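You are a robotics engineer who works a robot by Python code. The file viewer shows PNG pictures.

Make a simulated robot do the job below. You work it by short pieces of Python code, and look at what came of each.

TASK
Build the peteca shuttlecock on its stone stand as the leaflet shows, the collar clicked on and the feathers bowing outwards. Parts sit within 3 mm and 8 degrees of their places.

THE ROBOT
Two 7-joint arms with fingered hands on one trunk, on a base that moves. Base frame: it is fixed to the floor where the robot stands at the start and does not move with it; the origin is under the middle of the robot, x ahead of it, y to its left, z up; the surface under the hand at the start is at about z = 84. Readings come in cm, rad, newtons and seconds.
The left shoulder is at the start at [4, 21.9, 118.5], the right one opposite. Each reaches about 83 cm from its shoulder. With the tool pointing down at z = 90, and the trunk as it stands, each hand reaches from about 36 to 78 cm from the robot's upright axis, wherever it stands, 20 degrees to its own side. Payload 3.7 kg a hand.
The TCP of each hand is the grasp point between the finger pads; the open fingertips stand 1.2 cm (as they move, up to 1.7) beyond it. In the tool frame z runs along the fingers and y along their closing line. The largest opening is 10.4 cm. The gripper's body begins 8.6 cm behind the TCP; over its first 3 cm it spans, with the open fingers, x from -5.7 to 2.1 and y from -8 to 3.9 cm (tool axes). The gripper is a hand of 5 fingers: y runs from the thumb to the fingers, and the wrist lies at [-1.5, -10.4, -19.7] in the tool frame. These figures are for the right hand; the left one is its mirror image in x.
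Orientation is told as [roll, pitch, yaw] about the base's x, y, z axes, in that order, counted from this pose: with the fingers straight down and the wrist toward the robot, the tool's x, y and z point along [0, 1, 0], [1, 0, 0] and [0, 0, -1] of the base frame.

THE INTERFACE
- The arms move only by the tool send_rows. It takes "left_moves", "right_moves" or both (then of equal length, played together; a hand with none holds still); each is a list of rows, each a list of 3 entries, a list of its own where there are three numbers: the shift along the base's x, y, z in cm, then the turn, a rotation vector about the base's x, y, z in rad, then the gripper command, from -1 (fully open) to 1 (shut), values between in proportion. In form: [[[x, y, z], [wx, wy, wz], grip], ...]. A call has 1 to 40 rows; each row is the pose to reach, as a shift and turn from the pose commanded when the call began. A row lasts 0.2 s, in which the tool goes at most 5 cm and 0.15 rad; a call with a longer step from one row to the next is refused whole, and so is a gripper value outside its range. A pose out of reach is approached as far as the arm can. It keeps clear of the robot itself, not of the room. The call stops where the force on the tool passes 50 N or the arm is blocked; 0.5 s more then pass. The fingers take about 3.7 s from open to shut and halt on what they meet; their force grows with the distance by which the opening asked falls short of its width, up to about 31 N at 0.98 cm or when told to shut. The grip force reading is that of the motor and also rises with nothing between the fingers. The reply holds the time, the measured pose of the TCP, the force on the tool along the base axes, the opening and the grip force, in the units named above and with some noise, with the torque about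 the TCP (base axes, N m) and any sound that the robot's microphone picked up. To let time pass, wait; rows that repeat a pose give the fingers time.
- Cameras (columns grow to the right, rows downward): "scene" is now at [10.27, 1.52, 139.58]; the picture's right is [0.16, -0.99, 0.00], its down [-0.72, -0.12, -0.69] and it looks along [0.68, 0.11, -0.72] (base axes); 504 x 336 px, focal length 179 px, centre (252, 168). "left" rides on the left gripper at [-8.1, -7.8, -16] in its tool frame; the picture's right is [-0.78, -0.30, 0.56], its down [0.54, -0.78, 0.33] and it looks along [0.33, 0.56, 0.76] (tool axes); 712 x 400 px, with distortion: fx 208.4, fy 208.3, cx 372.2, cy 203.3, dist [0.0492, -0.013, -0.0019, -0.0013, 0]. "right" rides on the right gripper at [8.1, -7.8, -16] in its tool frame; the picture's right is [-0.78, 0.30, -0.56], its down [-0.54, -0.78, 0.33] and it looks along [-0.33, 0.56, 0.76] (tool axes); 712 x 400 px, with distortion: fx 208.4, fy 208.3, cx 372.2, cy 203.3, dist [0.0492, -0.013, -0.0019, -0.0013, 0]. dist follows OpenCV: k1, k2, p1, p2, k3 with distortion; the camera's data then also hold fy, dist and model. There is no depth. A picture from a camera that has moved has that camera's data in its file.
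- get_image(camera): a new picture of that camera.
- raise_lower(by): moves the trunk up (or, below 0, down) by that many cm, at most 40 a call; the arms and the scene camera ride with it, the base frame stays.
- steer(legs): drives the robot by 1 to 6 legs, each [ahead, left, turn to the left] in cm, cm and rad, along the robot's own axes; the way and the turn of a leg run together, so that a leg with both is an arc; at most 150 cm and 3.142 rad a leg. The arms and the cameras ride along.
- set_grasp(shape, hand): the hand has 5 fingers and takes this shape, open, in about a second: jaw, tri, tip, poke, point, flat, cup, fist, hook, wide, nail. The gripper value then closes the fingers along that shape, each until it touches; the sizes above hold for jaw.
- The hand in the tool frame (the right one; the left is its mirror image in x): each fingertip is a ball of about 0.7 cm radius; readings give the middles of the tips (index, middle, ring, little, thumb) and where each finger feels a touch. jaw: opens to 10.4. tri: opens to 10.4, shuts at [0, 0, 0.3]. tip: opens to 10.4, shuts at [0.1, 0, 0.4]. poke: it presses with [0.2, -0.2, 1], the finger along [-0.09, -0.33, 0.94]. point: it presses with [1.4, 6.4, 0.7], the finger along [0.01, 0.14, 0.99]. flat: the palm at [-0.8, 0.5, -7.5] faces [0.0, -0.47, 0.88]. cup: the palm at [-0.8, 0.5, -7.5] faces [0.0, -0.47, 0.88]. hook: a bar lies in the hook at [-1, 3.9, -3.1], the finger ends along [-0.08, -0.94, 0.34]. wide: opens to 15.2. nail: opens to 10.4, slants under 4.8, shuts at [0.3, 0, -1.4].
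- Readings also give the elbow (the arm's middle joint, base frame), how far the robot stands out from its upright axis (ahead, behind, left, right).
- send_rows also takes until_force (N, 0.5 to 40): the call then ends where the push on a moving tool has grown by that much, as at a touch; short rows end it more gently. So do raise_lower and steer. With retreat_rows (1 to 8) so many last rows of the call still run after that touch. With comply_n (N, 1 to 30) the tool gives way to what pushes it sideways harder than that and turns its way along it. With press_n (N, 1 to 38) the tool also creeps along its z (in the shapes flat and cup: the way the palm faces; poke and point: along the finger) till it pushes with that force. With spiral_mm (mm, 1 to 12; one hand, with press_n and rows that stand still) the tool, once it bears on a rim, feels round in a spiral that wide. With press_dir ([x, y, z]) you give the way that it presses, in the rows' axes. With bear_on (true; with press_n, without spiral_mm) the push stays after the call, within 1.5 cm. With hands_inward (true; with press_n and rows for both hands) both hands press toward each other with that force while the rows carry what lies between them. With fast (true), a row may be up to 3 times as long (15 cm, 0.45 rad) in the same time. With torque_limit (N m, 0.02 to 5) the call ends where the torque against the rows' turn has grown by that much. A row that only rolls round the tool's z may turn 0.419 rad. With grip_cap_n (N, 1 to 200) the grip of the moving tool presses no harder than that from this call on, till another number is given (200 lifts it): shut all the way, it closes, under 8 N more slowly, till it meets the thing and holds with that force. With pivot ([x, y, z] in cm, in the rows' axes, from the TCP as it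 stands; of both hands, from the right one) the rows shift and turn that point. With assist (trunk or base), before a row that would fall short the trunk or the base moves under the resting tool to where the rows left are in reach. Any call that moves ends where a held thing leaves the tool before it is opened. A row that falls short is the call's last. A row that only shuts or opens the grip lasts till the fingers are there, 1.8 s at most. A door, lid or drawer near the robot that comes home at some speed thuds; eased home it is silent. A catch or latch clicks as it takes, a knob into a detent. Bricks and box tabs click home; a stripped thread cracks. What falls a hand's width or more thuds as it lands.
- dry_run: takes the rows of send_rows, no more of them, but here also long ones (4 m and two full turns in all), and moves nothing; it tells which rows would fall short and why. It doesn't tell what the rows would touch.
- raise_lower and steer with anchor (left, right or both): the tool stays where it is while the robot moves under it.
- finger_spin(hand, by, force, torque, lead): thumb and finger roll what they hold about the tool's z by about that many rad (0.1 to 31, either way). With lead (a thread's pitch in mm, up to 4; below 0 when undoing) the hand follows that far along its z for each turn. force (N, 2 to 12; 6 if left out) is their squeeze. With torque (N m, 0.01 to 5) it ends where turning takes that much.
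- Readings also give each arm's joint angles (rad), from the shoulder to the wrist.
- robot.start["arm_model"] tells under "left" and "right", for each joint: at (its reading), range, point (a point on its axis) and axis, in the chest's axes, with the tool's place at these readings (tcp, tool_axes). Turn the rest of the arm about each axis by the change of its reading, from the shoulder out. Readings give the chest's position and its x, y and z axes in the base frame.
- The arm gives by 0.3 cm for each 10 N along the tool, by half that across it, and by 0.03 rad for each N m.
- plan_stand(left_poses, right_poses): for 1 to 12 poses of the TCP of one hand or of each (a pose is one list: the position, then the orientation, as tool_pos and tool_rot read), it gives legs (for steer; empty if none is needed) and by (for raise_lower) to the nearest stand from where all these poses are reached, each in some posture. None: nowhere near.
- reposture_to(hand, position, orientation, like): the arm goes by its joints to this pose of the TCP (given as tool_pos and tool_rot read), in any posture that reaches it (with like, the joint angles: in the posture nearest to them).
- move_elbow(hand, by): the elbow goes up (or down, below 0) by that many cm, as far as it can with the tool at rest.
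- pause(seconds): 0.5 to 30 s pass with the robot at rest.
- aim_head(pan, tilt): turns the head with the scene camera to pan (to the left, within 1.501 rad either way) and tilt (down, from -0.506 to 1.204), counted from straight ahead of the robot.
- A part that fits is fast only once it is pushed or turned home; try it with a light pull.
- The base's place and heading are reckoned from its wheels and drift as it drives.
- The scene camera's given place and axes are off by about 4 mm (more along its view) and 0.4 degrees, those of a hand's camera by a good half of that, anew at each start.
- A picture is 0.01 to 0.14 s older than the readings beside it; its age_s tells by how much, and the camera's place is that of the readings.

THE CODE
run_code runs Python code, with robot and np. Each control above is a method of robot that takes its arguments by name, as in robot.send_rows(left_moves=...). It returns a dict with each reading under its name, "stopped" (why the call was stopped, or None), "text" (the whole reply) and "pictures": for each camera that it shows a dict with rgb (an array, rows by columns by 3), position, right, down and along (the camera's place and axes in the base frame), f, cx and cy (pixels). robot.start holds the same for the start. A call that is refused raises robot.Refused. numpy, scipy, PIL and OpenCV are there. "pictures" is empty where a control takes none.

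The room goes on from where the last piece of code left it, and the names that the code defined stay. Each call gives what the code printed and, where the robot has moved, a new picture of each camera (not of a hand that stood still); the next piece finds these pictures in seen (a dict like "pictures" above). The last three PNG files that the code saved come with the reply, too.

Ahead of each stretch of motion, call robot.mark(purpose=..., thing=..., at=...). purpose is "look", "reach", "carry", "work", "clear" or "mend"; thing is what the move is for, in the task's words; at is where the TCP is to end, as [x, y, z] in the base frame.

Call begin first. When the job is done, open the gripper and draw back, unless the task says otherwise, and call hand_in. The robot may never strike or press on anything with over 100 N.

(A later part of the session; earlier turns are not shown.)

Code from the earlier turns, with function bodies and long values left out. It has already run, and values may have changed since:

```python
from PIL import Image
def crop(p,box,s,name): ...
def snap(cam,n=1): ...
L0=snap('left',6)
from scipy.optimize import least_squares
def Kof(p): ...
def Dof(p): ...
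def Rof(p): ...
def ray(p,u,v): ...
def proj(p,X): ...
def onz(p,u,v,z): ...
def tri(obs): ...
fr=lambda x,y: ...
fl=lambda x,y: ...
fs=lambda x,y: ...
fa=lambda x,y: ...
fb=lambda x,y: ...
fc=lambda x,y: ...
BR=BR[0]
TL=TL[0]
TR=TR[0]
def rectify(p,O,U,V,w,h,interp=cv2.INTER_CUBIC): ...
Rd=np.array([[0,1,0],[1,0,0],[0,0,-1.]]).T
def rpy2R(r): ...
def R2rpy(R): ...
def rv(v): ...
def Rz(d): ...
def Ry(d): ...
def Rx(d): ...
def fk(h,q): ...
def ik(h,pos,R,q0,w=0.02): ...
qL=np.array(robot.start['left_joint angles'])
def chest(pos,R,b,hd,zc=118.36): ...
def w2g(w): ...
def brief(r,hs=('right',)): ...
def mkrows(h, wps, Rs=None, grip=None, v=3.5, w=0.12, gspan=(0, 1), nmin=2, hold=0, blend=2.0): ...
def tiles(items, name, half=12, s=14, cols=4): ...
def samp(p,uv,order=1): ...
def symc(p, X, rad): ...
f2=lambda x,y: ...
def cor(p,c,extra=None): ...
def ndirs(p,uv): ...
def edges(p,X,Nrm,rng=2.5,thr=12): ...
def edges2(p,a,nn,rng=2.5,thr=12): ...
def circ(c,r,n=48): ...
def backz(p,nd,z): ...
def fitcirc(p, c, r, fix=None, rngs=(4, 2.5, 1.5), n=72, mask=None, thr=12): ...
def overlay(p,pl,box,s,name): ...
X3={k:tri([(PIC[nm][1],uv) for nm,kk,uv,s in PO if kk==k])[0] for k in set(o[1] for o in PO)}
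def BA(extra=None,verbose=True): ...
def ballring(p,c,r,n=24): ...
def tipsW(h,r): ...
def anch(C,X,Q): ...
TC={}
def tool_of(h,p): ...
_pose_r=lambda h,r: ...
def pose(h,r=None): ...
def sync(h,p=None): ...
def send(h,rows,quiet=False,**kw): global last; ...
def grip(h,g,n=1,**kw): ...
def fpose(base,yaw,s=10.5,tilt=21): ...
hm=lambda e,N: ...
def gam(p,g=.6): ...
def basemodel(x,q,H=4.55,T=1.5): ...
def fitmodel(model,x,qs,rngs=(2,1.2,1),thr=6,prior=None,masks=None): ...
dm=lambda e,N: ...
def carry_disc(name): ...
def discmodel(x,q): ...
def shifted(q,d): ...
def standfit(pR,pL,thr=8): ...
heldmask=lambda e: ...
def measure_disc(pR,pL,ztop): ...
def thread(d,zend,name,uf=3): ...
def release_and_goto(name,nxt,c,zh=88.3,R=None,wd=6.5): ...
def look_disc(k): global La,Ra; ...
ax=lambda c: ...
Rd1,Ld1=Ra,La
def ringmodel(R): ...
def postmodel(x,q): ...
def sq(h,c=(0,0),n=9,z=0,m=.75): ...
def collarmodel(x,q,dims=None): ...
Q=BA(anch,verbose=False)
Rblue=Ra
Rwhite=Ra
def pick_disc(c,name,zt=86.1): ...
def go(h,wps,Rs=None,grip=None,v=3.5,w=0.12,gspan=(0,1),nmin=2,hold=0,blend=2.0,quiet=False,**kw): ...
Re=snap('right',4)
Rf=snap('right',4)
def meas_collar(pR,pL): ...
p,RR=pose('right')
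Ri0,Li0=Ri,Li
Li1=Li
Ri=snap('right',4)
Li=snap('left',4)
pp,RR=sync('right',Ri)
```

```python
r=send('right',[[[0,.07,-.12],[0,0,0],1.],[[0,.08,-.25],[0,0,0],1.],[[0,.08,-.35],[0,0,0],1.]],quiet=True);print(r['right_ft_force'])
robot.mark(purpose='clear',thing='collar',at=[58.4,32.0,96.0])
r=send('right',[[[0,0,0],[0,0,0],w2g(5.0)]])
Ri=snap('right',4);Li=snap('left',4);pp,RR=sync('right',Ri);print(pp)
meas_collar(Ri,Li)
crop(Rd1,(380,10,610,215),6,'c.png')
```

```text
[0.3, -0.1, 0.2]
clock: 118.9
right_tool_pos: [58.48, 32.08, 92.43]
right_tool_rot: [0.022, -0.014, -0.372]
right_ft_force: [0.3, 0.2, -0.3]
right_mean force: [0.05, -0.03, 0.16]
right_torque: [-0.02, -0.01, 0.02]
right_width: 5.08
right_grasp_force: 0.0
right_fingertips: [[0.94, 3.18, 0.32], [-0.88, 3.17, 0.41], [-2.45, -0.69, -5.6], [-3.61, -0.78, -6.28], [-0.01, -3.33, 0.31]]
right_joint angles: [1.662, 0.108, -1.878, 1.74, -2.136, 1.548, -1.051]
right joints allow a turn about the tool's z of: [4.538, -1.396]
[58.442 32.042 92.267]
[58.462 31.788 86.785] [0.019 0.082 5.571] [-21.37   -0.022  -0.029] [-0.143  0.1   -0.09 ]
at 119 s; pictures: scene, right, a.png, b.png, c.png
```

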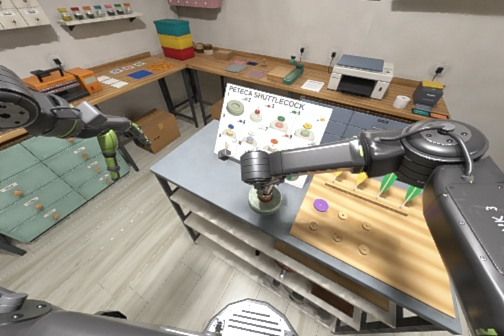

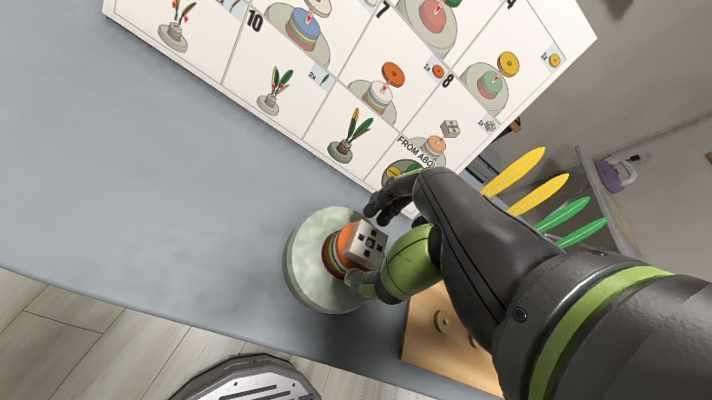

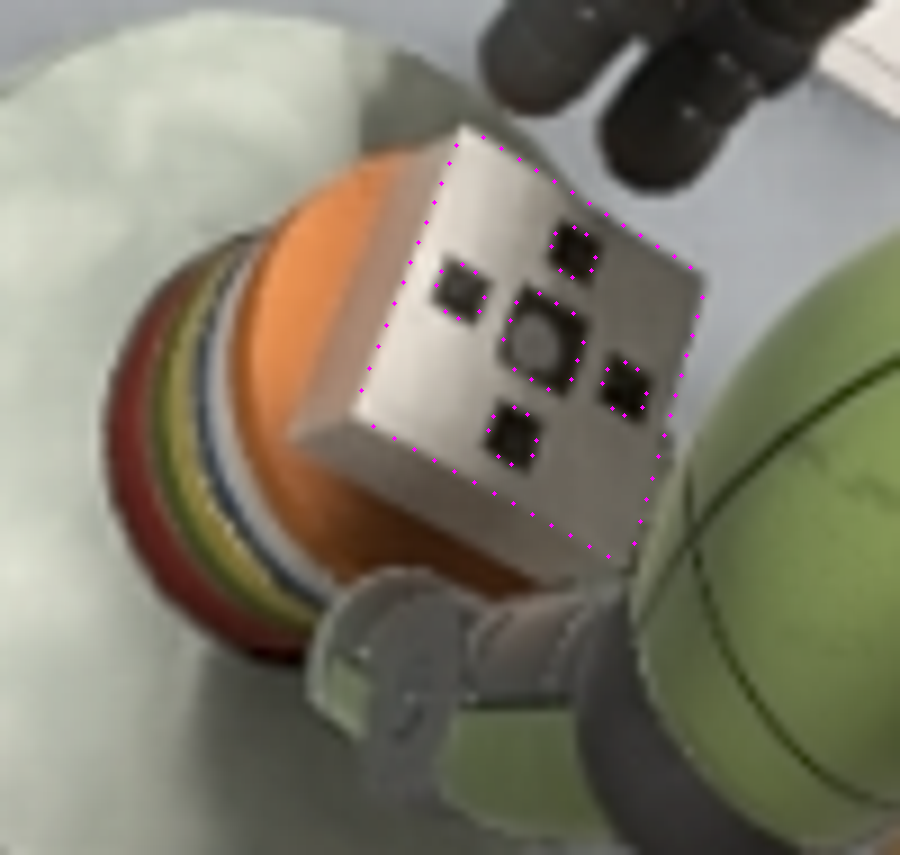

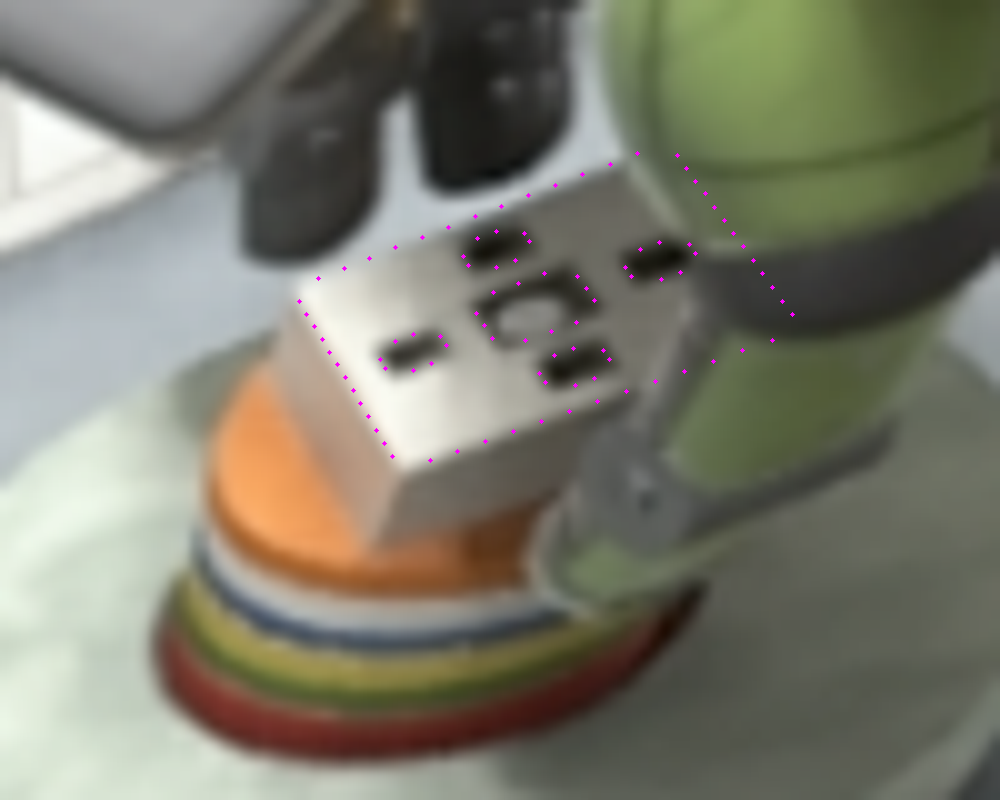

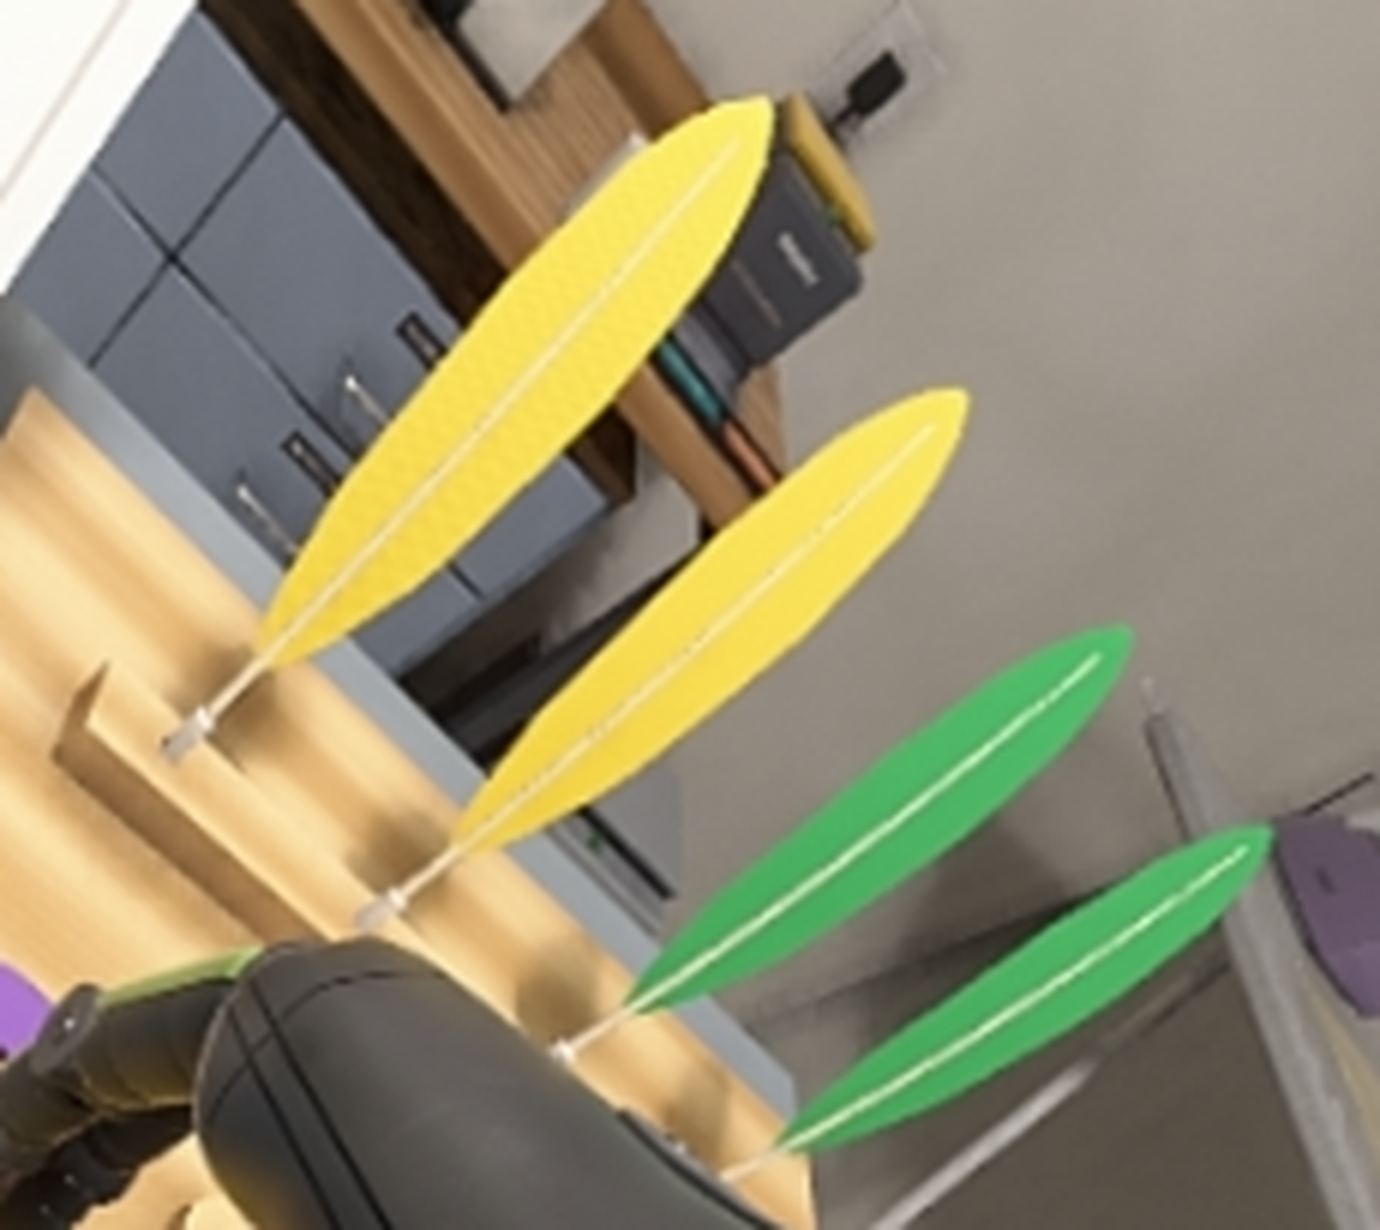

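```python
yaw_t=-20.6;n_=Rz(yaw_t)@[1,0,0];t_=Rz(yaw_t)@[0,1,0];up=np.array([0,0,1.])
V={'Re':cor(Re,'right'),'Rf':cor(Rf,'right'),'Rd1':cor(Rd1,'right'),'Rblue':cor(Rblue,'right'),'Rwhite':cor(Rwhite,'right'),'Ra':Q['Ra'],'R2':Q['R2'],'R0':Q['R0'],'R8':Q['R8']}
g=lambda x,y:(380+x/6,10+y/6)
print('tip1',tri([(V['Rd1'],g(770,99)),(V['R8'],(584,135)),(V['R0'],fr(1050,72))]))
print('tip2',tri([(V['Rd1'],g(968,392)),(V['R8'],(607,167)),(V['R0'],fr(1183,230)),(V['Ra'],(514,57))]))
print('tip3',tri([(V['Rd1'],g(1132,628)),(V['R0'],fr(1305,380)),(V['Rblue'],(512,57))]))
print('tip4',tri([(V['Rd1'],g(1272,830)),(V['R0'],fr(1422,520)),(V['Rblue'],(550.5,111)),(V['R2'],(427,49))]))
PT=[tri([(V['Rd1'],g(203,721)),(V['Rf'],(310/3,1056/3)),(V['Rblue'],(270+302/11,60+250/11))]),
tri([(V['Rd1'],g(393,898)),(V['Rf'],(803/3,719/3)),(V['Rblue'],(270+938/11,60+772/11))]),
tri([(V['Rd1'],g(563,1050)),(V['Rf'],(1029/3,561/3)),(V['R2'],(225+767/10,55+612/10))]),
tri([(V['Rf'],(1162/3,467/3)),(V['R2'],(225+1240/10,55+963/10))])]
for a in PT: print('plugtop',a,a[0]@n_,a[0]@t_)
def fcurve(x,h):
    h=np.array(h,float);return x[:3]+np.outer(x[3]*h+x[4]*h*h/10+x[5]*h**3/100,n_)+np.outer(x[6]*h,t_)+np.outer(h,up)
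def ridge(p,a,nn,rg):
    s=np.arange(-rg,rg+.01,.125);c=samp(p,a[:,None]+s[None,:,None]*nn[:,None]);b=c[...,2];out=[];ok=[]
    for i in range(len(a)):
        j=np.argmax(b[i]);lo=max(b[i,:j+1].min(),b[i,j:].min());w=np.clip(b[i]-(lo+b[i,j])/2,0,None)
        out.append(a[i]+nn[i]*(w@s)/max(w.sum(),1e-9));ok.append(b[i,j]-lo>15 and 5<a[i,0]<707 and 5<a[i,1]<395 and c[i].max(-1).min()>110)
    return np.array(out),np.array(ok)
hs=np.linspace(2.8,12.6,30);FX=[];ovl={k:[] for k in V}
for i in range(4):
    x=np.r_[PT[i][0],.3,.07,0,0]
    for rg in (8,5,4):
        D=[]
        for k,q in V.items():
            a=proj(q,fcurve(x,hs));tt=proj(q,fcurve(x,hs+.01))-a;tt/=np.linalg.norm(tt,axis=1)[:,None];nn=np.c_[tt[:,1],-tt[:,0]]
            e,ok=ridge(q,a,nn,rg*(2.5 if k in('Re','Rf') and i<2 else .6));D.append((k,q,e,nn,ok))
        def f(y):
            o=y[7:].reshape(-1,3)
            return np.concatenate([(((proj(q,fcurve(y,hs)+o[j])-e)*nn).sum(1))[ok]/.5 for j,(k,q,e,nn,ok) in enumerate(D)]+[(y[:3]-PT[i][0])/.05,y[7:]/.07])
        s=least_squares(f,np.r_[x,np.zeros(3*len(V))],loss='cauchy');x=s.x[:7]
    FX.append(x);print(i,x,s.cost,'n at h',(fcurve(x,[2,4,6,8,10,12,14])-x[:3])@n_)
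    for k,q,e,nn,ok in D: ovl[k]+=[e[ok]]
overlay(Re,[np.vstack(ovl['Re']),np.vstack([proj(V['Re'],fcurve(x,np.linspace(0,13,27))) for x in FX])],(0,0,480,400),3,'a.png')
overlay(Rd1,[np.vstack(ovl['Rd1']),np.vstack([proj(V['Rd1'],fcurve(x,np.linspace(0,14,15))) for x in FX])],(380,10,610,215),5,'b.png')
crop(Rf,(85,325,145,375),18,'c.png')
```

```text
tip1 (array([ 74.932,   4.731, 101.217]), [array([-0.5,  0. ]), array([ 0.5, -0. ]), array([0.1, 0.1])])
tip2 (array([ 72.311,  -2.342, 101.195]), [array([-0.7,  0. ]), array([ 0.3, -0.3]), array([-0. ,  0.6]), array([ 0.7, -0.9])])
tip3 (array([ 69.724,  -9.304, 101.192]), [array([-0.7,  0.1]), array([-0.1,  0.1]), array([ 1. , -0.6])])
tip4 (array([ 67.2  , -16.368, 101.159]), [array([-0.9, -0.4]), array([-0. ,  0.2]), array([1.7, 0.1]), array([-0.4,  0.2])])
plugtop (array([69.482,  6.592, 87.571]), [array([0.1, 0. ]), array([-1.9,  1. ]), array([0.2, 0.5])]) 62.71996996700015 30.616812144647604
plugtop (array([66.897, -0.305, 87.592]), [array([ 0.2, -0.2]), array([-0.3, -0. ]), array([-0.2,  0.4])]) 62.727173979601375 23.25194222736112
plugtop (array([64.322, -7.338, 87.532]), [array([-0.3,  0.1]), array([ 0.4, -0.5]), array([-0.2, -0.2])]) 62.79071812408248 15.762190174011128
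plugtop (array([ 61.74 , -14.357,  87.565]), [array([ 0.1, -0.3]), array([-0.2,  0.1])]) 62.84347474080577 8.283627858797956
0 [69.499  6.629 87.57   0.283  0.086  0.019  0.001] 3.3439865997295013 n at h [0.602 1.283 2.05  2.913 3.88  4.962 6.167]
1 [66.886 -0.321 87.594  0.233  0.177 -0.022  0.001] 7.7576083650671555 n at h [0.535 1.201 1.987 2.884 3.88  4.965 6.13 ]
2 [64.322 -7.336 87.533  0.259  0.13  -0.001 -0.   ] 5.428514929183165 n at h [0.571 1.244 2.02  2.898 3.877 4.956 6.134]
3 [ 61.739 -14.348  87.566   0.273   0.115   0.004  -0.001] 5.233908463720132 n at h [0.592 1.278 2.059 2.938 3.915 4.994 6.175]
at 119 s; pictures: a.png, b.png, c.png
```

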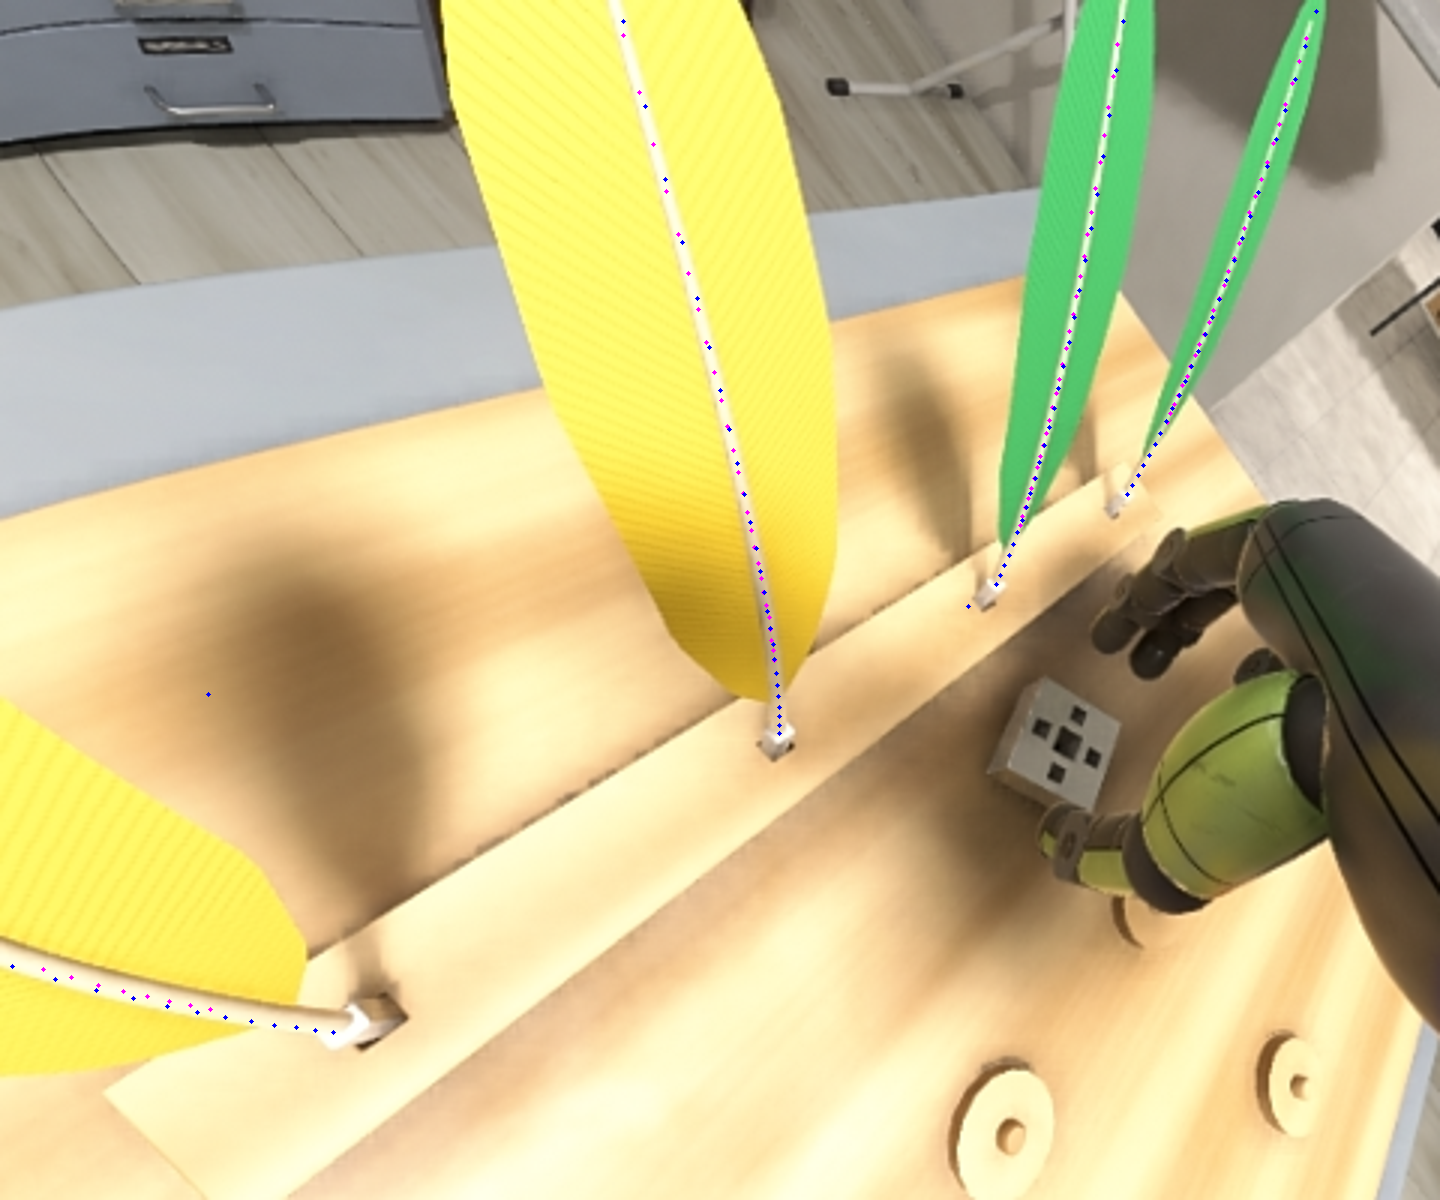

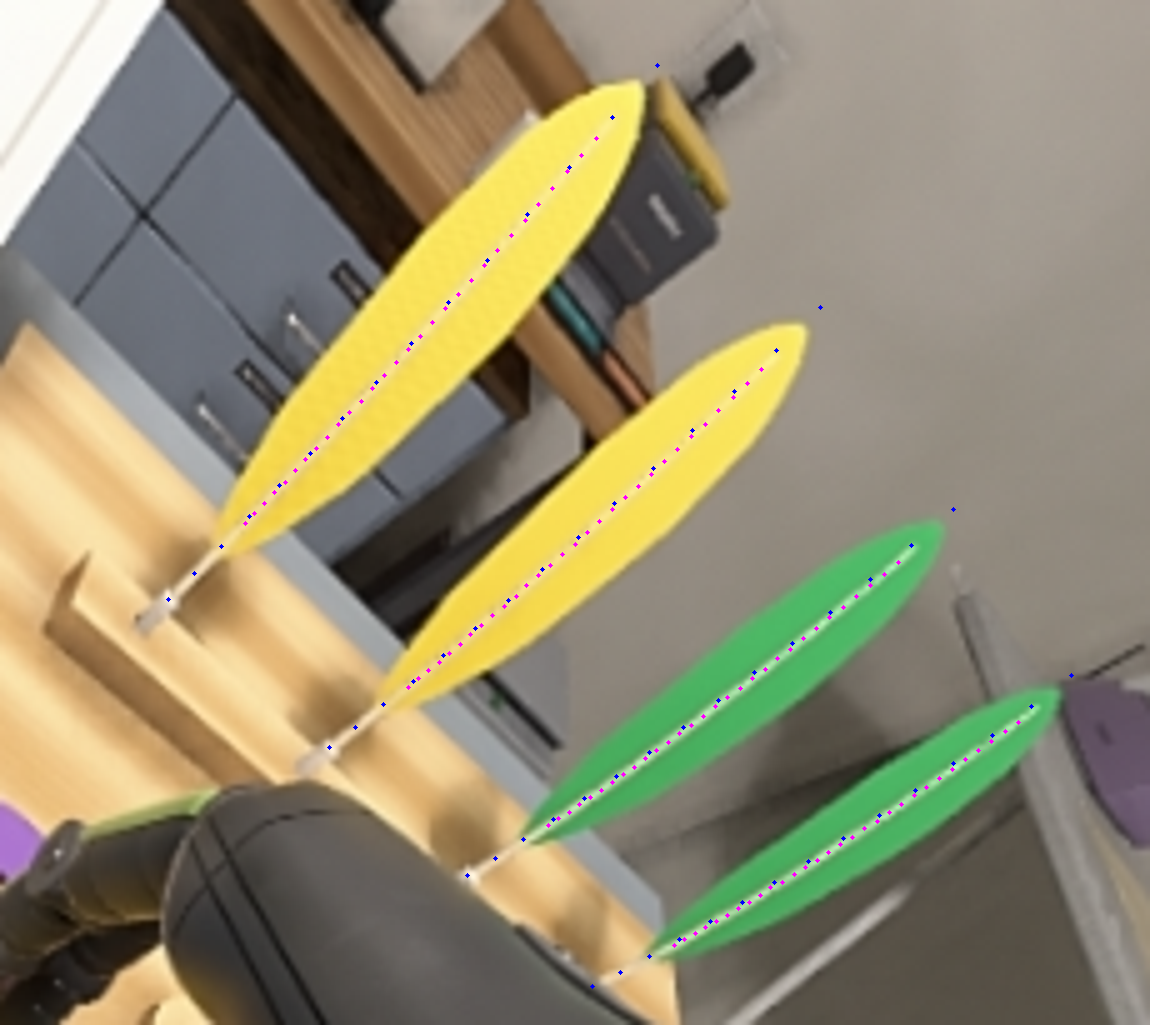

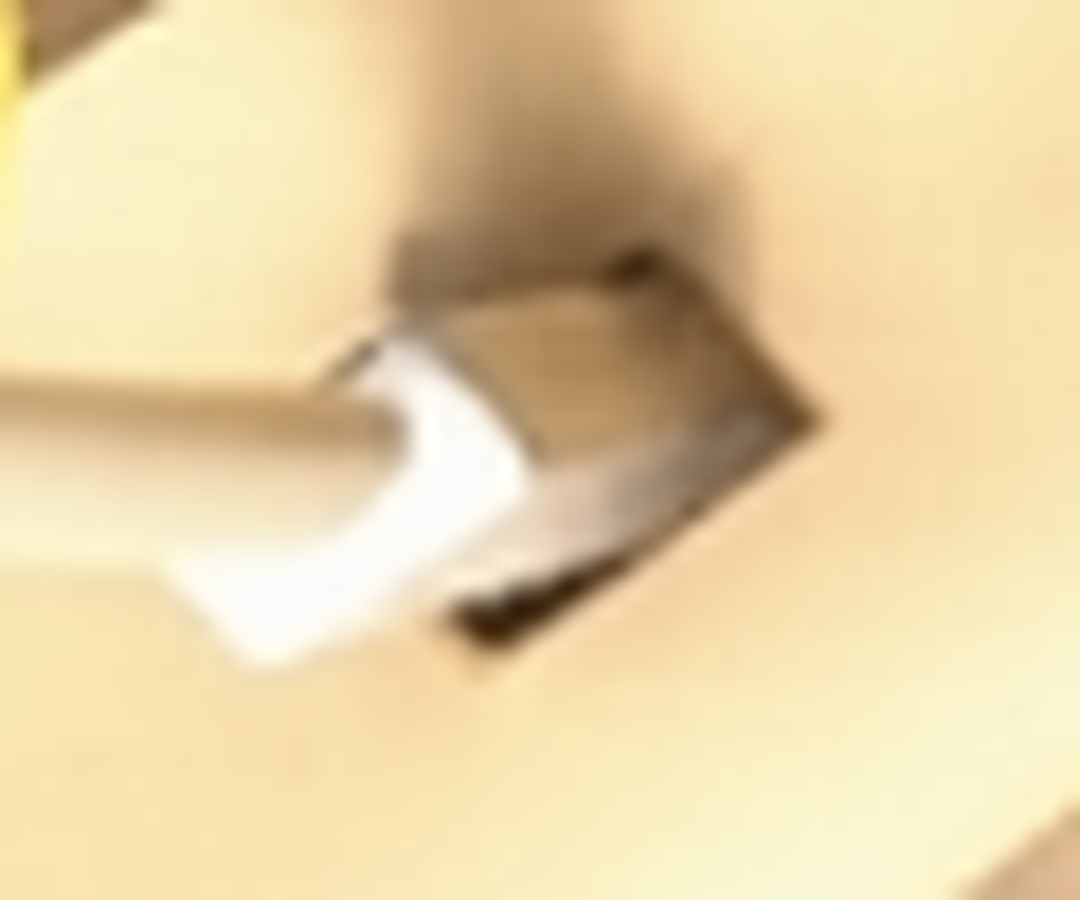

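```python
def plugedges(c,M,hw,z0,z1,q,n=6,caps=()):
    # visible vertical edges of a square plug (top centre c), plus cap edges
    d=M.T@(q['position']-c);X=[];T=[]
    cs_=[np.array([sx*hw,sy*hw,0]) for sx in(1,-1) for sy in(1,-1)]
    lat=[(d[0]*k[1]-d[1]*k[0]) for k in cs_]
    for k in (cs_[int(np.argmax(lat))],cs_[int(np.argmin(lat))]):
        for z in np.linspace(z0,z1,n): X.append(k+[0,0,z]);T.append([0,0,1.])
    return np.array(X)@M.T+c,np.array(T)@M.T
q=V['Rf'];h_=lambda x,y:(85+x/18,325+y/18)
for nm,P_,z in (('plug top',[(400,325),(535,485),(258,668)],87.57),('hole',[(648,240),(828,420),(490,660)],86.25)):
    W=np.array([onz(q,*h_(*a),z) for a in P_]);print(nm,np.c_[W@n_,W@t_],np.linalg.norm(np.diff(W,axis=0),axis=1))
print('hole corner',tri([(q,h_(490,660)),(V['Rblue'],(270+212/11,60+345/11)),(V['R2'],f2(577,93))]))
print('hole corner2',tri([(q,h_(828,420)),(V['Rblue'],(270+273/11,60+392/11)),(V['R2'],f2(598,108))]))
col=np.array([58.48,31.9,92.45])
for psi,th in ((10,40),(15,35),(20,35),(20,45),(28,40)):
    RL=Rz(psi)@Ry(-th)@Rd;cam=col+14*(Rz(yaw_t+165)@[1,0,0])+[0,0,6]
    pL=cam-RL@TC['left'][0];M=(RL@TC['left'][1]).T;pq=dict(L0,position=cam,right=M[0],down=M[1],along=M[2])
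    qq,e=ik('left',*chest(pL,RL,[11.06,29.53],0,118.6),qL)
    print(psi,th,'tcp',pL,'n,t',round(pL@n_,1),round(pL@t_,1),'px',proj(pq,[col,col+[0,0,8],col-[0,0,5.5]]).round().ravel(),qq,round(e,2),fk('left',qq)[2][3])
```

```text
plug top [[62.921 30.338]
 [62.447 30.36 ]
 [62.47  30.813]] [0.474 0.453]
hole [[62.853 30.26 ]
 [62.214 30.256]
 [62.222 30.895]] [0.639 0.638]
hole corner (array([69.117,  7.037, 86.379]), [array([-1.3,  0.9]), array([0.4, 0.7]), array([-0.2, -0.4])])
hole corner2 (array([68.871,  6.458, 86.434]), [array([-1.4,  1.4]), array([0.3, 0.5]), array([ 0.3, -0.1])])
10 40 tcp [61.733 50.825 91.176] n,t 39.9 69.3 px [ 751.   66.  617. -134.  777.  191.] [ 0.17   0.628 -0.609  2.15  -0.519 -1.115  1.128] 0.0 [  9.887  39.48  -25.556]
15 35 tcp [60.066 51.88  89.785] n,t 38.0 69.7 px [765.  34.  93. 593. 788. 163.] [ 0.226  0.683 -0.703  2.176 -0.467 -1.293  1.204] 0.0 [ 11.008  40.795 -24.29 ]
20 35 tcp [58.986 52.965 89.785] n,t 36.6 70.3 px [  667.    80. -4779.  7098.   781.   165.] [ 0.172  0.629 -0.654  2.194 -0.533 -1.362  1.181] 0.0 [  9.89   39.444 -25.581]
20 45 tcp [60.177 53.399 92.623] n,t 37.5 71.2 px [ 341.  207. -976. 1691.  299.  197.] [ 0.131  0.6   -0.626  2.182 -0.73  -1.263  1.213] 0.0 [  8.946  38.704 -26.278]
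28 40 tcp [57.687 54.821 91.176] n,t 34.7 71.6 px [  -7004.    2559. -620592.  708252.   -1901.     251.] [ 0.095  0.54  -0.604  2.212 -0.739 -1.425  1.173] 0.0 [  8.095  37.118 -27.382]
at 119 s; pictures: none, as the robot has not moved
```

```python
HPl=np.array([[-.6,5.8,.35],[2.7,6,0],[4.3,5.7,-1.9],[0,-5.9,.2],[-1.5,6.6,-3],[4.5,6.2,-4],[-1.5,3.5,-8],[5,3.5,-8],[-1.5,-5,-5],[-1.5,-7.5,-11],[5,-7.5,-11],[-2.5,-10.4,-19.7],[5.5,-10.4,-19.7],[1.5,-14,-17],[-2.5,-5,-13],[0,0,.4],[4,1,-1]])
LN=np.cross(TR-TL,BR-TR);LN/=np.linalg.norm(LN);LN*=np.sign(LN[2]);BRp=X3['BR'];print(LN)
for az,psi,th,ro in ((165,-15,35,0),(165,-15,30,15),(165,-10,30,20),(165,-10,25,30),(165,-5,25,35),(163,-12,30,10),(163,-12,35,20),(163,-8,35,30)):
    RL=Rz(psi)@Rx(-ro)@Ry(-th)@Rd;cam=col+14*(Rz(yaw_t+az)@[1,0,0])+[0,0,6]
    pL=cam-RL@TC['left'][0];M=(RL@TC['left'][1]).T;pq=dict(L0,position=cam,right=M[0],down=M[1],along=M[2])
    qq,e=ik('left',*chest(pL,RL,[11.06,29.53],0,118.6),qL);W=HPl@RL.T+pL
    print(az,psi,th,ro,'tcp',pL,'px',proj(pq,[col,col+[0,0,7],col-[0,0,5.5]]).round().ravel(),'zmin',W[:,2].min().round(1),'zmax',W[:9,2].max().round(1),'axis',np.linalg.norm(W[:,:2]-col[:2],axis=1).min().round(1),'leaf',((W-BRp)@LN).min().round(1),qq,round(e,2))
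```

```text
[-0.816  0.269  0.512]
165 -15 35 0 tcp [64.244 43.81  89.785] px [526. 129. 465.  -0. 562. 200.] zmin 86.2 zmax 98.3 axis 11.5 leaf 8.1 [ 0.404  0.75  -0.783  2.019 -0.1   -0.761  0.975] 0.0
165 -15 30 15 tcp [62.716 41.257 86.711] px [490. 145. 469.   1. 502. 214.] zmin 83.7 zmax 95.5 axis 9.9 leaf 6.6 [ 0.359  0.722 -0.769  1.965  0.041 -0.669  1.079] 0.0
165 -10 30 20 tcp [62.371 41.587 86.301] px [506. 151. 503.  -3. 508. 223.] zmin 83.4 zmax 95.0 axis 9.6 leaf 6.9 [ 0.371  0.753 -0.837  1.975 -0.102 -0.697  1.346] 0.0
165 -10 25 30 tcp [60.972 38.993 84.68 ] px [474. 154. 495.   2. 466. 221.] zmin 82.4 zmax 93.0 axis 7.3 leaf 5.8 [ 0.272  0.665 -0.718  1.937  0.107 -0.619  1.212] 0.0
165 -5 25 35 tcp [60.906 39.005 84.613] px [486. 165. 526.  13. 469. 231.] zmin 82.4 zmax 92.6 axis 6.7 leaf 6.0 [ 0.179  0.589 -0.623  1.944  0.038 -0.627  1.266] 0.0
163 -12 30 10 tcp [63.132 43.447 87.209] px [524. 126. 496. -33. 539. 201.] zmin 84.1 zmax 96.0 axis 12.0 leaf 7.2 [ 0.319  0.705 -0.696  1.993  0.015 -0.751  0.992] 0.0
163 -12 35 20 tcp [63.597 41.719 87.547] px [520. 169. 515.  22. 524. 243.] zmin 84.2 zmax 96.1 axis 9.6 leaf 6.9 [ 0.294  0.691 -0.715  1.951 -0.136 -0.613  1.263] 0.0
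163 -8 35 30 tcp [63.195 40.903 86.911] px [519. 190. 545.  43. 508. 262.] zmin 83.8 zmax 95.1 axis 7.9 leaf 6.7 [ 0.153  0.553 -0.554  1.935 -0.129 -0.565  1.254] 0.0
at 119 s; pictures: none, as the robot has not moved
```

```python
HG=8.5;TILT=np.degrees(np.arctan(.26+.026*HG));NG=.26*HG+.013*HG**2
def grasp_pose(ptop,yaw,tilt=None):
    R=Rz(yaw)@Ry(TILT if tilt is None else tilt)@Rd;return np.array(ptop)+Rz(yaw)@[NG,0,HG]-R@[-.08,.05,.35],R
gp,gR=grasp_pose(FX[0][:3],yaw_t);zt=gR[:,2];print(gp,TILT)
NT=lambda n,t,z:n*n_+t*t_+z*up
p,RR=pose('right')
robot.mark(purpose='reach',thing='yellow feather',at=list(map(float,gp)))
r=go('right',[p+[0,0,4],NT(52,33,104.5),gp-10*zt-3*n_+[0,0,.3],gp-10*zt,gp-3*zt],[RR,Rz(yaw_t)@Ry(15)@Rd,gR,gR,gR],w2g(3.2),v=3.2,blend=1.2,gspan=(.3,.7))
Rj=snap('right',4);Sj=snap('scene',2);pp,RR=sync('right',Rj);print(pp,gp-3*zt,R2rpy(RR),R2rpy(gR))
q=cor(Rj,'right')
overlay(gam(Rj,.8),[proj(q,fcurve(FX[0],np.arange(0,13.6,.5)))],(290,180,440,320),8,'a.png')
```

```text
[72.575  5.558 96.407] 25.687554445541554
clock: 123.0
right_tool_pos: [73.83, 5.15, 99.28]
right_tool_rot: [0.003, 0.444, -0.357]
right_ft_force: [-0.8, 0.4, -1.3]
right_torque: [0.03, 0.02, -0.01]
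right_width: 3.22
right_grasp_force: 0.1
right_fingertips: [[1.02, 2.27, 0.41], [-0.86, 2.45, 0.41], [-2.46, -0.67, -5.67], [-3.61, -0.78, -6.28], [-0.03, -2.45, 0.26]]
right_joint angles: [1.665, 0.464, -1.672, 0.841, -1.602, 1.429, -2.4]
right joints allow a turn about the tool's z of: [0.698, -0.524]
[73.748  5.185 99.08 ] [73.792  5.1   99.11 ] [ 0.004  0.445 -0.359] [ 0.     0.448 -0.36 ]
at 123 s; pictures: scene, right, a.png
```

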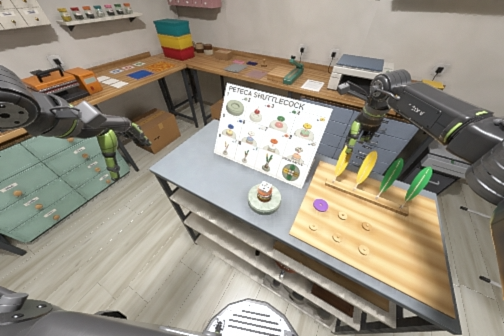

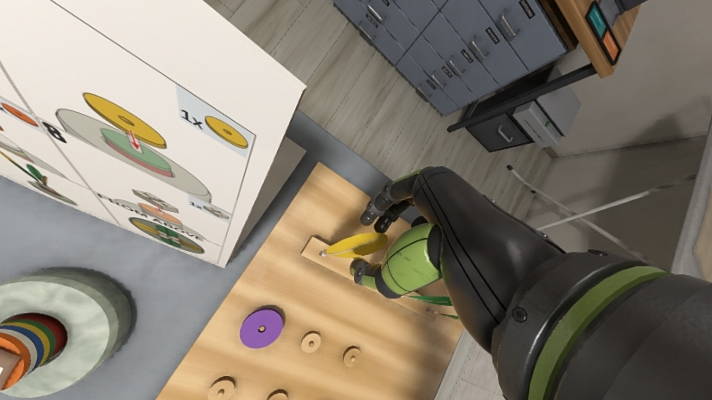

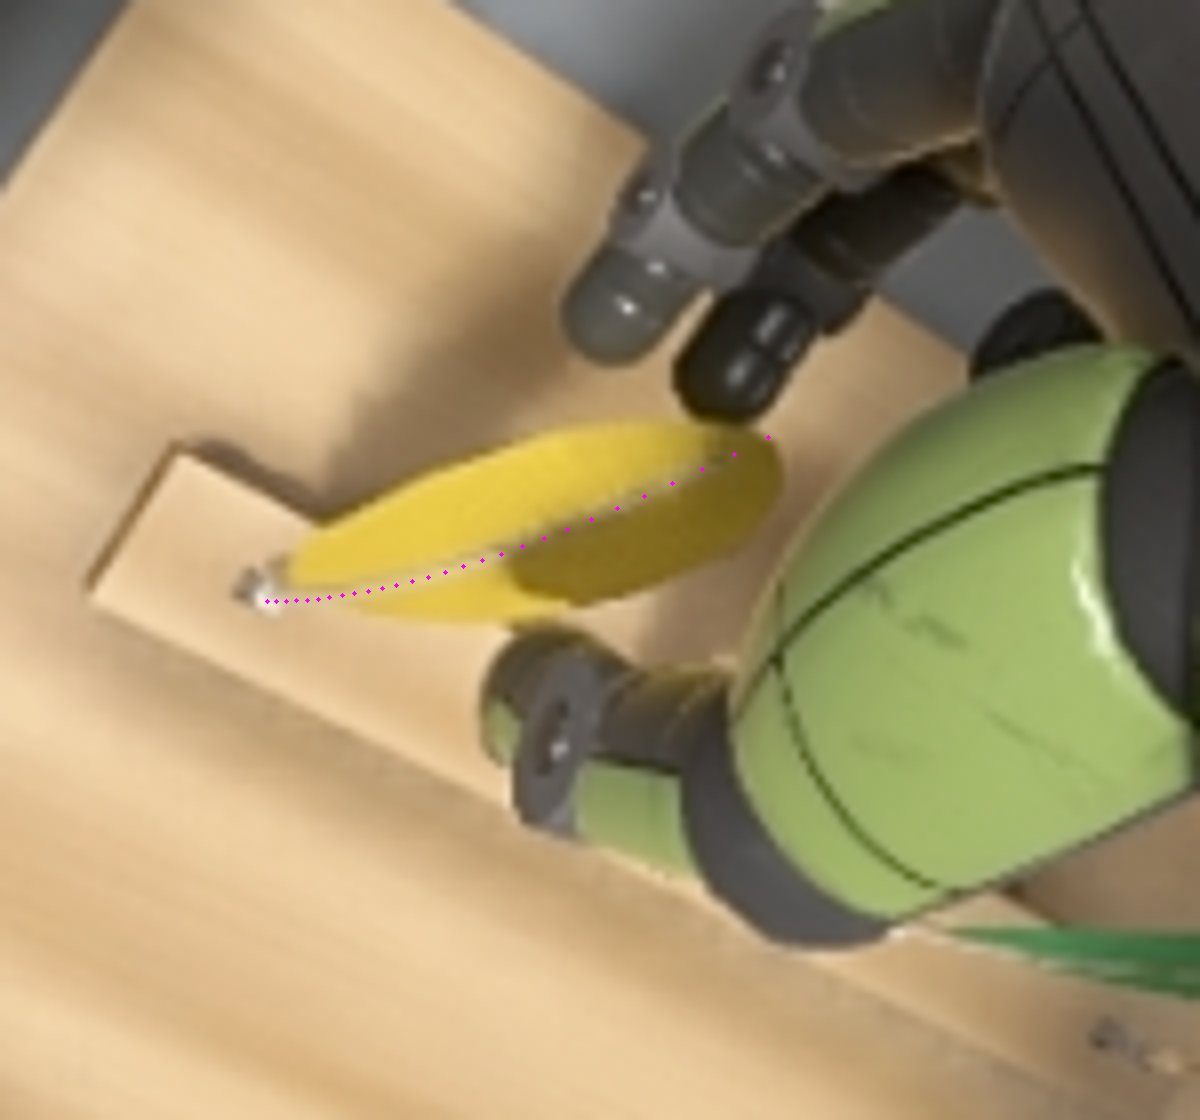

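```python
r=go('right',[gp+.06*n_],[gR],w2g(1.8),v=.9,quiet=True)
assert not r['stopped']
Rk0=snap('right',3)
r=grip('right',1,2,grip_cap_n=7)
Rk=snap('right',4);pp,RR=tool_of('right',Rk);print(pp,gp)
q=cor(Rk,'right')
overlay(gam(Rk,.8),[proj(q,fcurve(FX[0],np.arange(0,13.6,.5)))],(300,190,440,310),9,'a.png')
overlay(gam(Rk0,.8),[proj(cor(Rk0,'right'),fcurve(FX[0],np.arange(0,13.6,.5)))],(300,190,440,310),9,'b.png')
```

```text
clock: 126.0
right_tool_pos: [72.77, 5.49, 96.64]
right_tool_rot: [0.005, 0.444, -0.357]
right_ft_force: [-0.3, 0.4, -0.5]
right_mean force: [0.13, 0.0, 0.19]
right_torque: [-0.04, -0.03, -0.01]
right_width: 0.0
right_grasp_force: 6.5
right_fingertips: [[0.94, 0.56, 0.41], [-0.74, 0.66, 0.4], [-2.49, -0.76, -5.92], [-3.59, -0.87, -6.59], [0.03, -0.64, 0.29]]
right_touch: [[0.93, 0.06, 0.47], [-0.8, 0.13, 0.39], -, -, [-0.01, -0.08, 0.31]]
right_joint angles: [1.628, 0.51, -1.684, 0.948, -1.621, 1.386, -2.334]
right joints allow a turn about the tool's z of: [0.698, -0.524]
[72.652  5.525 96.348] [72.575  5.558 96.407]
at 126 s; pictures: scene, right, a.png, b.png
```

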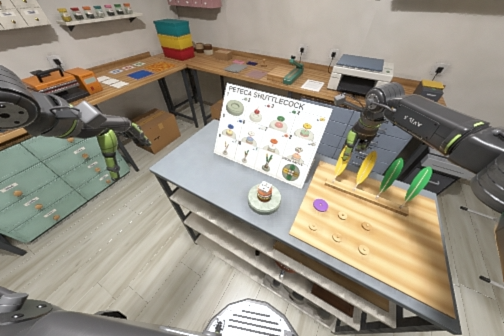

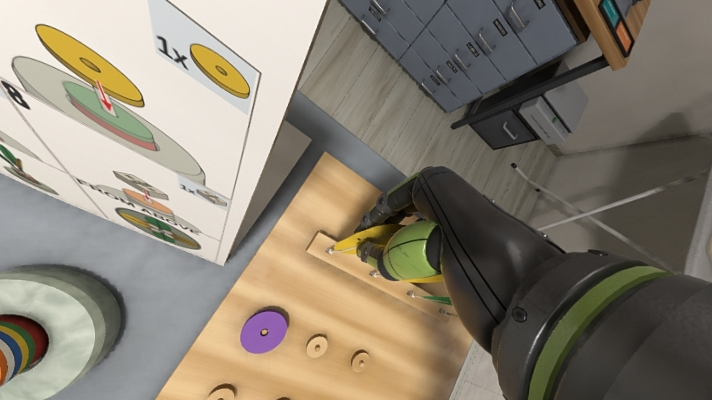

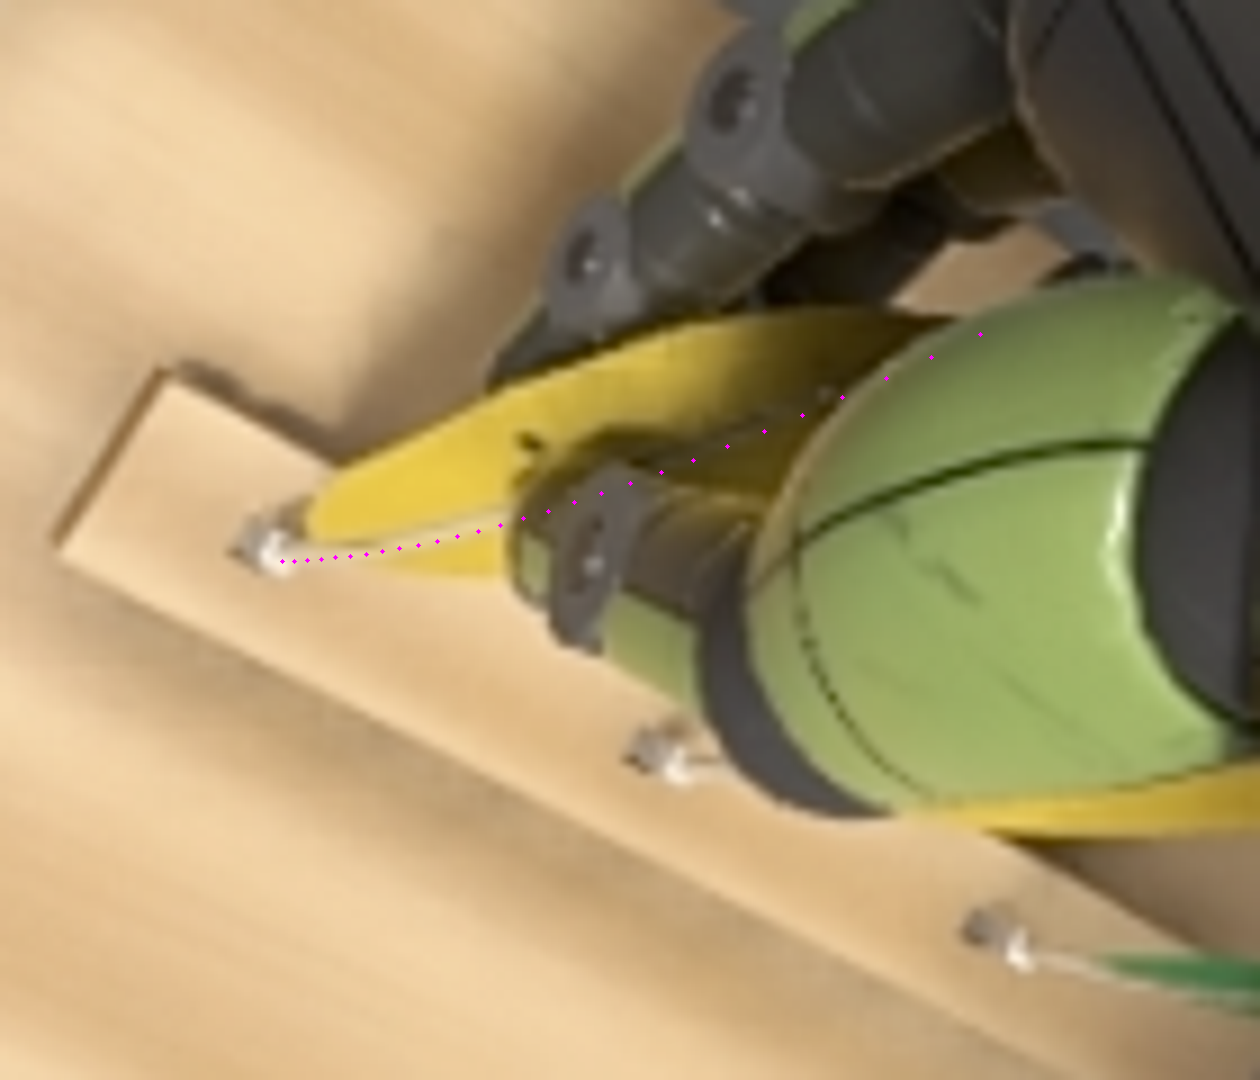

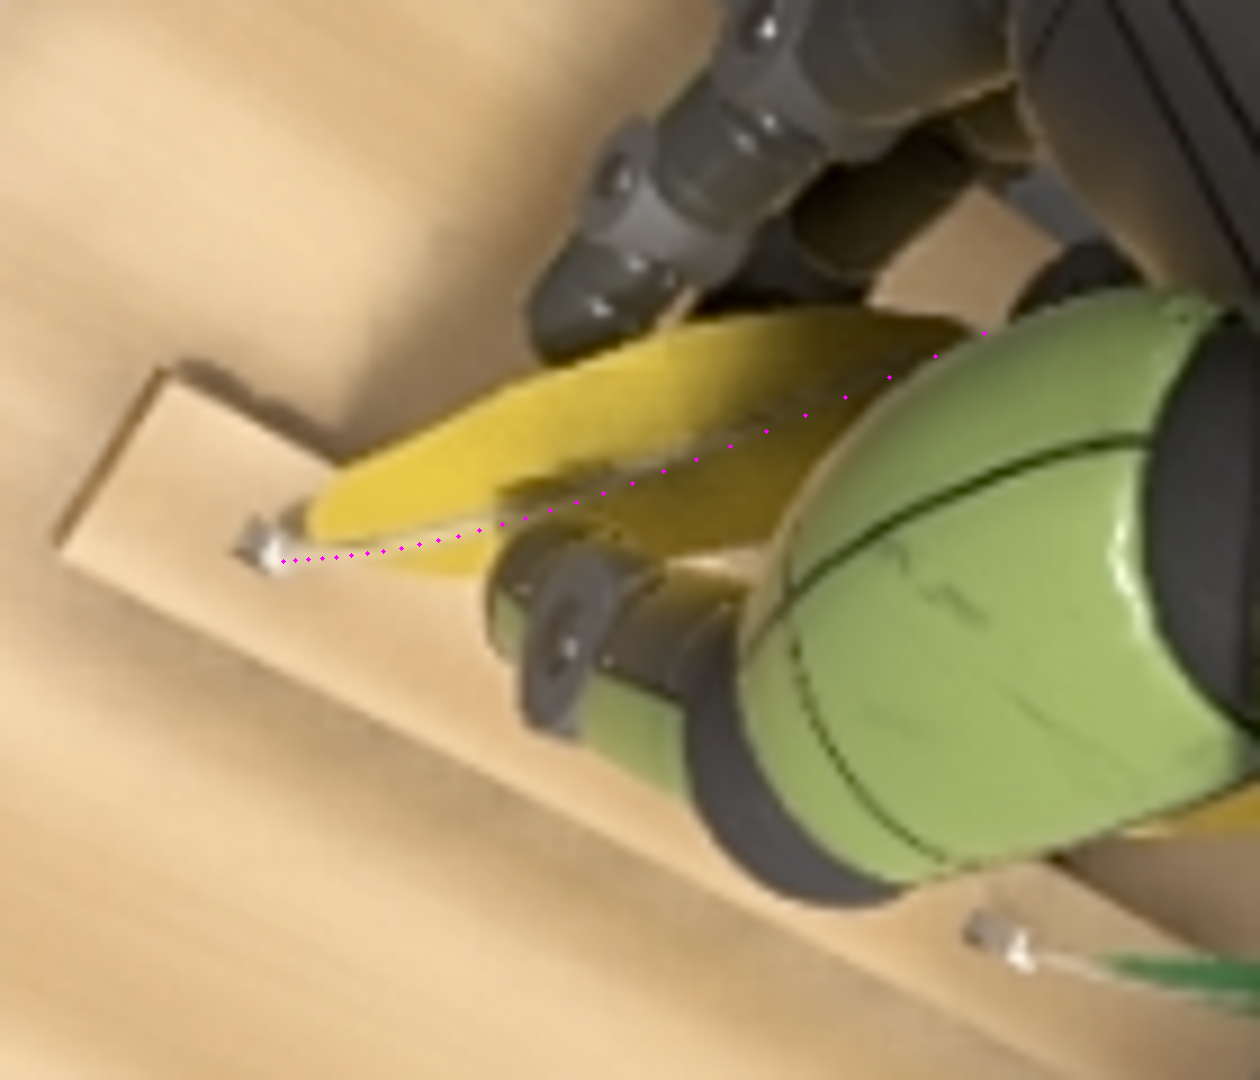

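```python
p,RR=pose('right');a90=Rz(yaw_t-90)@[1,0,0]
robot.mark(purpose='carry',thing='yellow feather',at=list(map(float,col+(1.08+NG)*a90+[0,0,12.5])))
r=go('right',[p+[0,0,4]],v=.7)
Rl=snap('right',4);pp,RR=tool_of('right',Rl)
Image.fromarray(np.vstack([np.array(Image.fromarray(p_['rgb']).crop((305,220,425,275)).resize((1320,605),Image.BICUBIC)) for p_ in (Rk,Rl)])).save('a.png')
crop(snap('scene',3),(310,100,400,200),10,'b.png')
```

```text
clock: 127.9
right_tool_pos: [72.72, 5.54, 100.65]
right_tool_rot: [0.001, 0.453, -0.359]
right_ft_force: [0.0, 0.1, 0.0]
right_torque: [0.02, 0.04, -0.02]
right_width: 0.0
right_grasp_force: 7.0
right_fingertips: [[1.03, 0.57, 0.39], [-0.83, 0.59, 0.42], [-2.51, -0.51, -6.51], [-3.75, -0.58, -7.15], [0.08, -0.73, 0.29]]
right_touch: [[0.9, 0.07, 0.42], [-0.73, 0.08, 0.42], -, -, [0.09, -0.08, 0.36]]
right_joint angles: [1.691, 0.496, -1.667, 0.918, -1.6, 1.466, -2.358]
right joints allow a turn about the tool's z of: [0.698, -0.524]
at 128 s; pictures: scene, right, a.png, b.png
```

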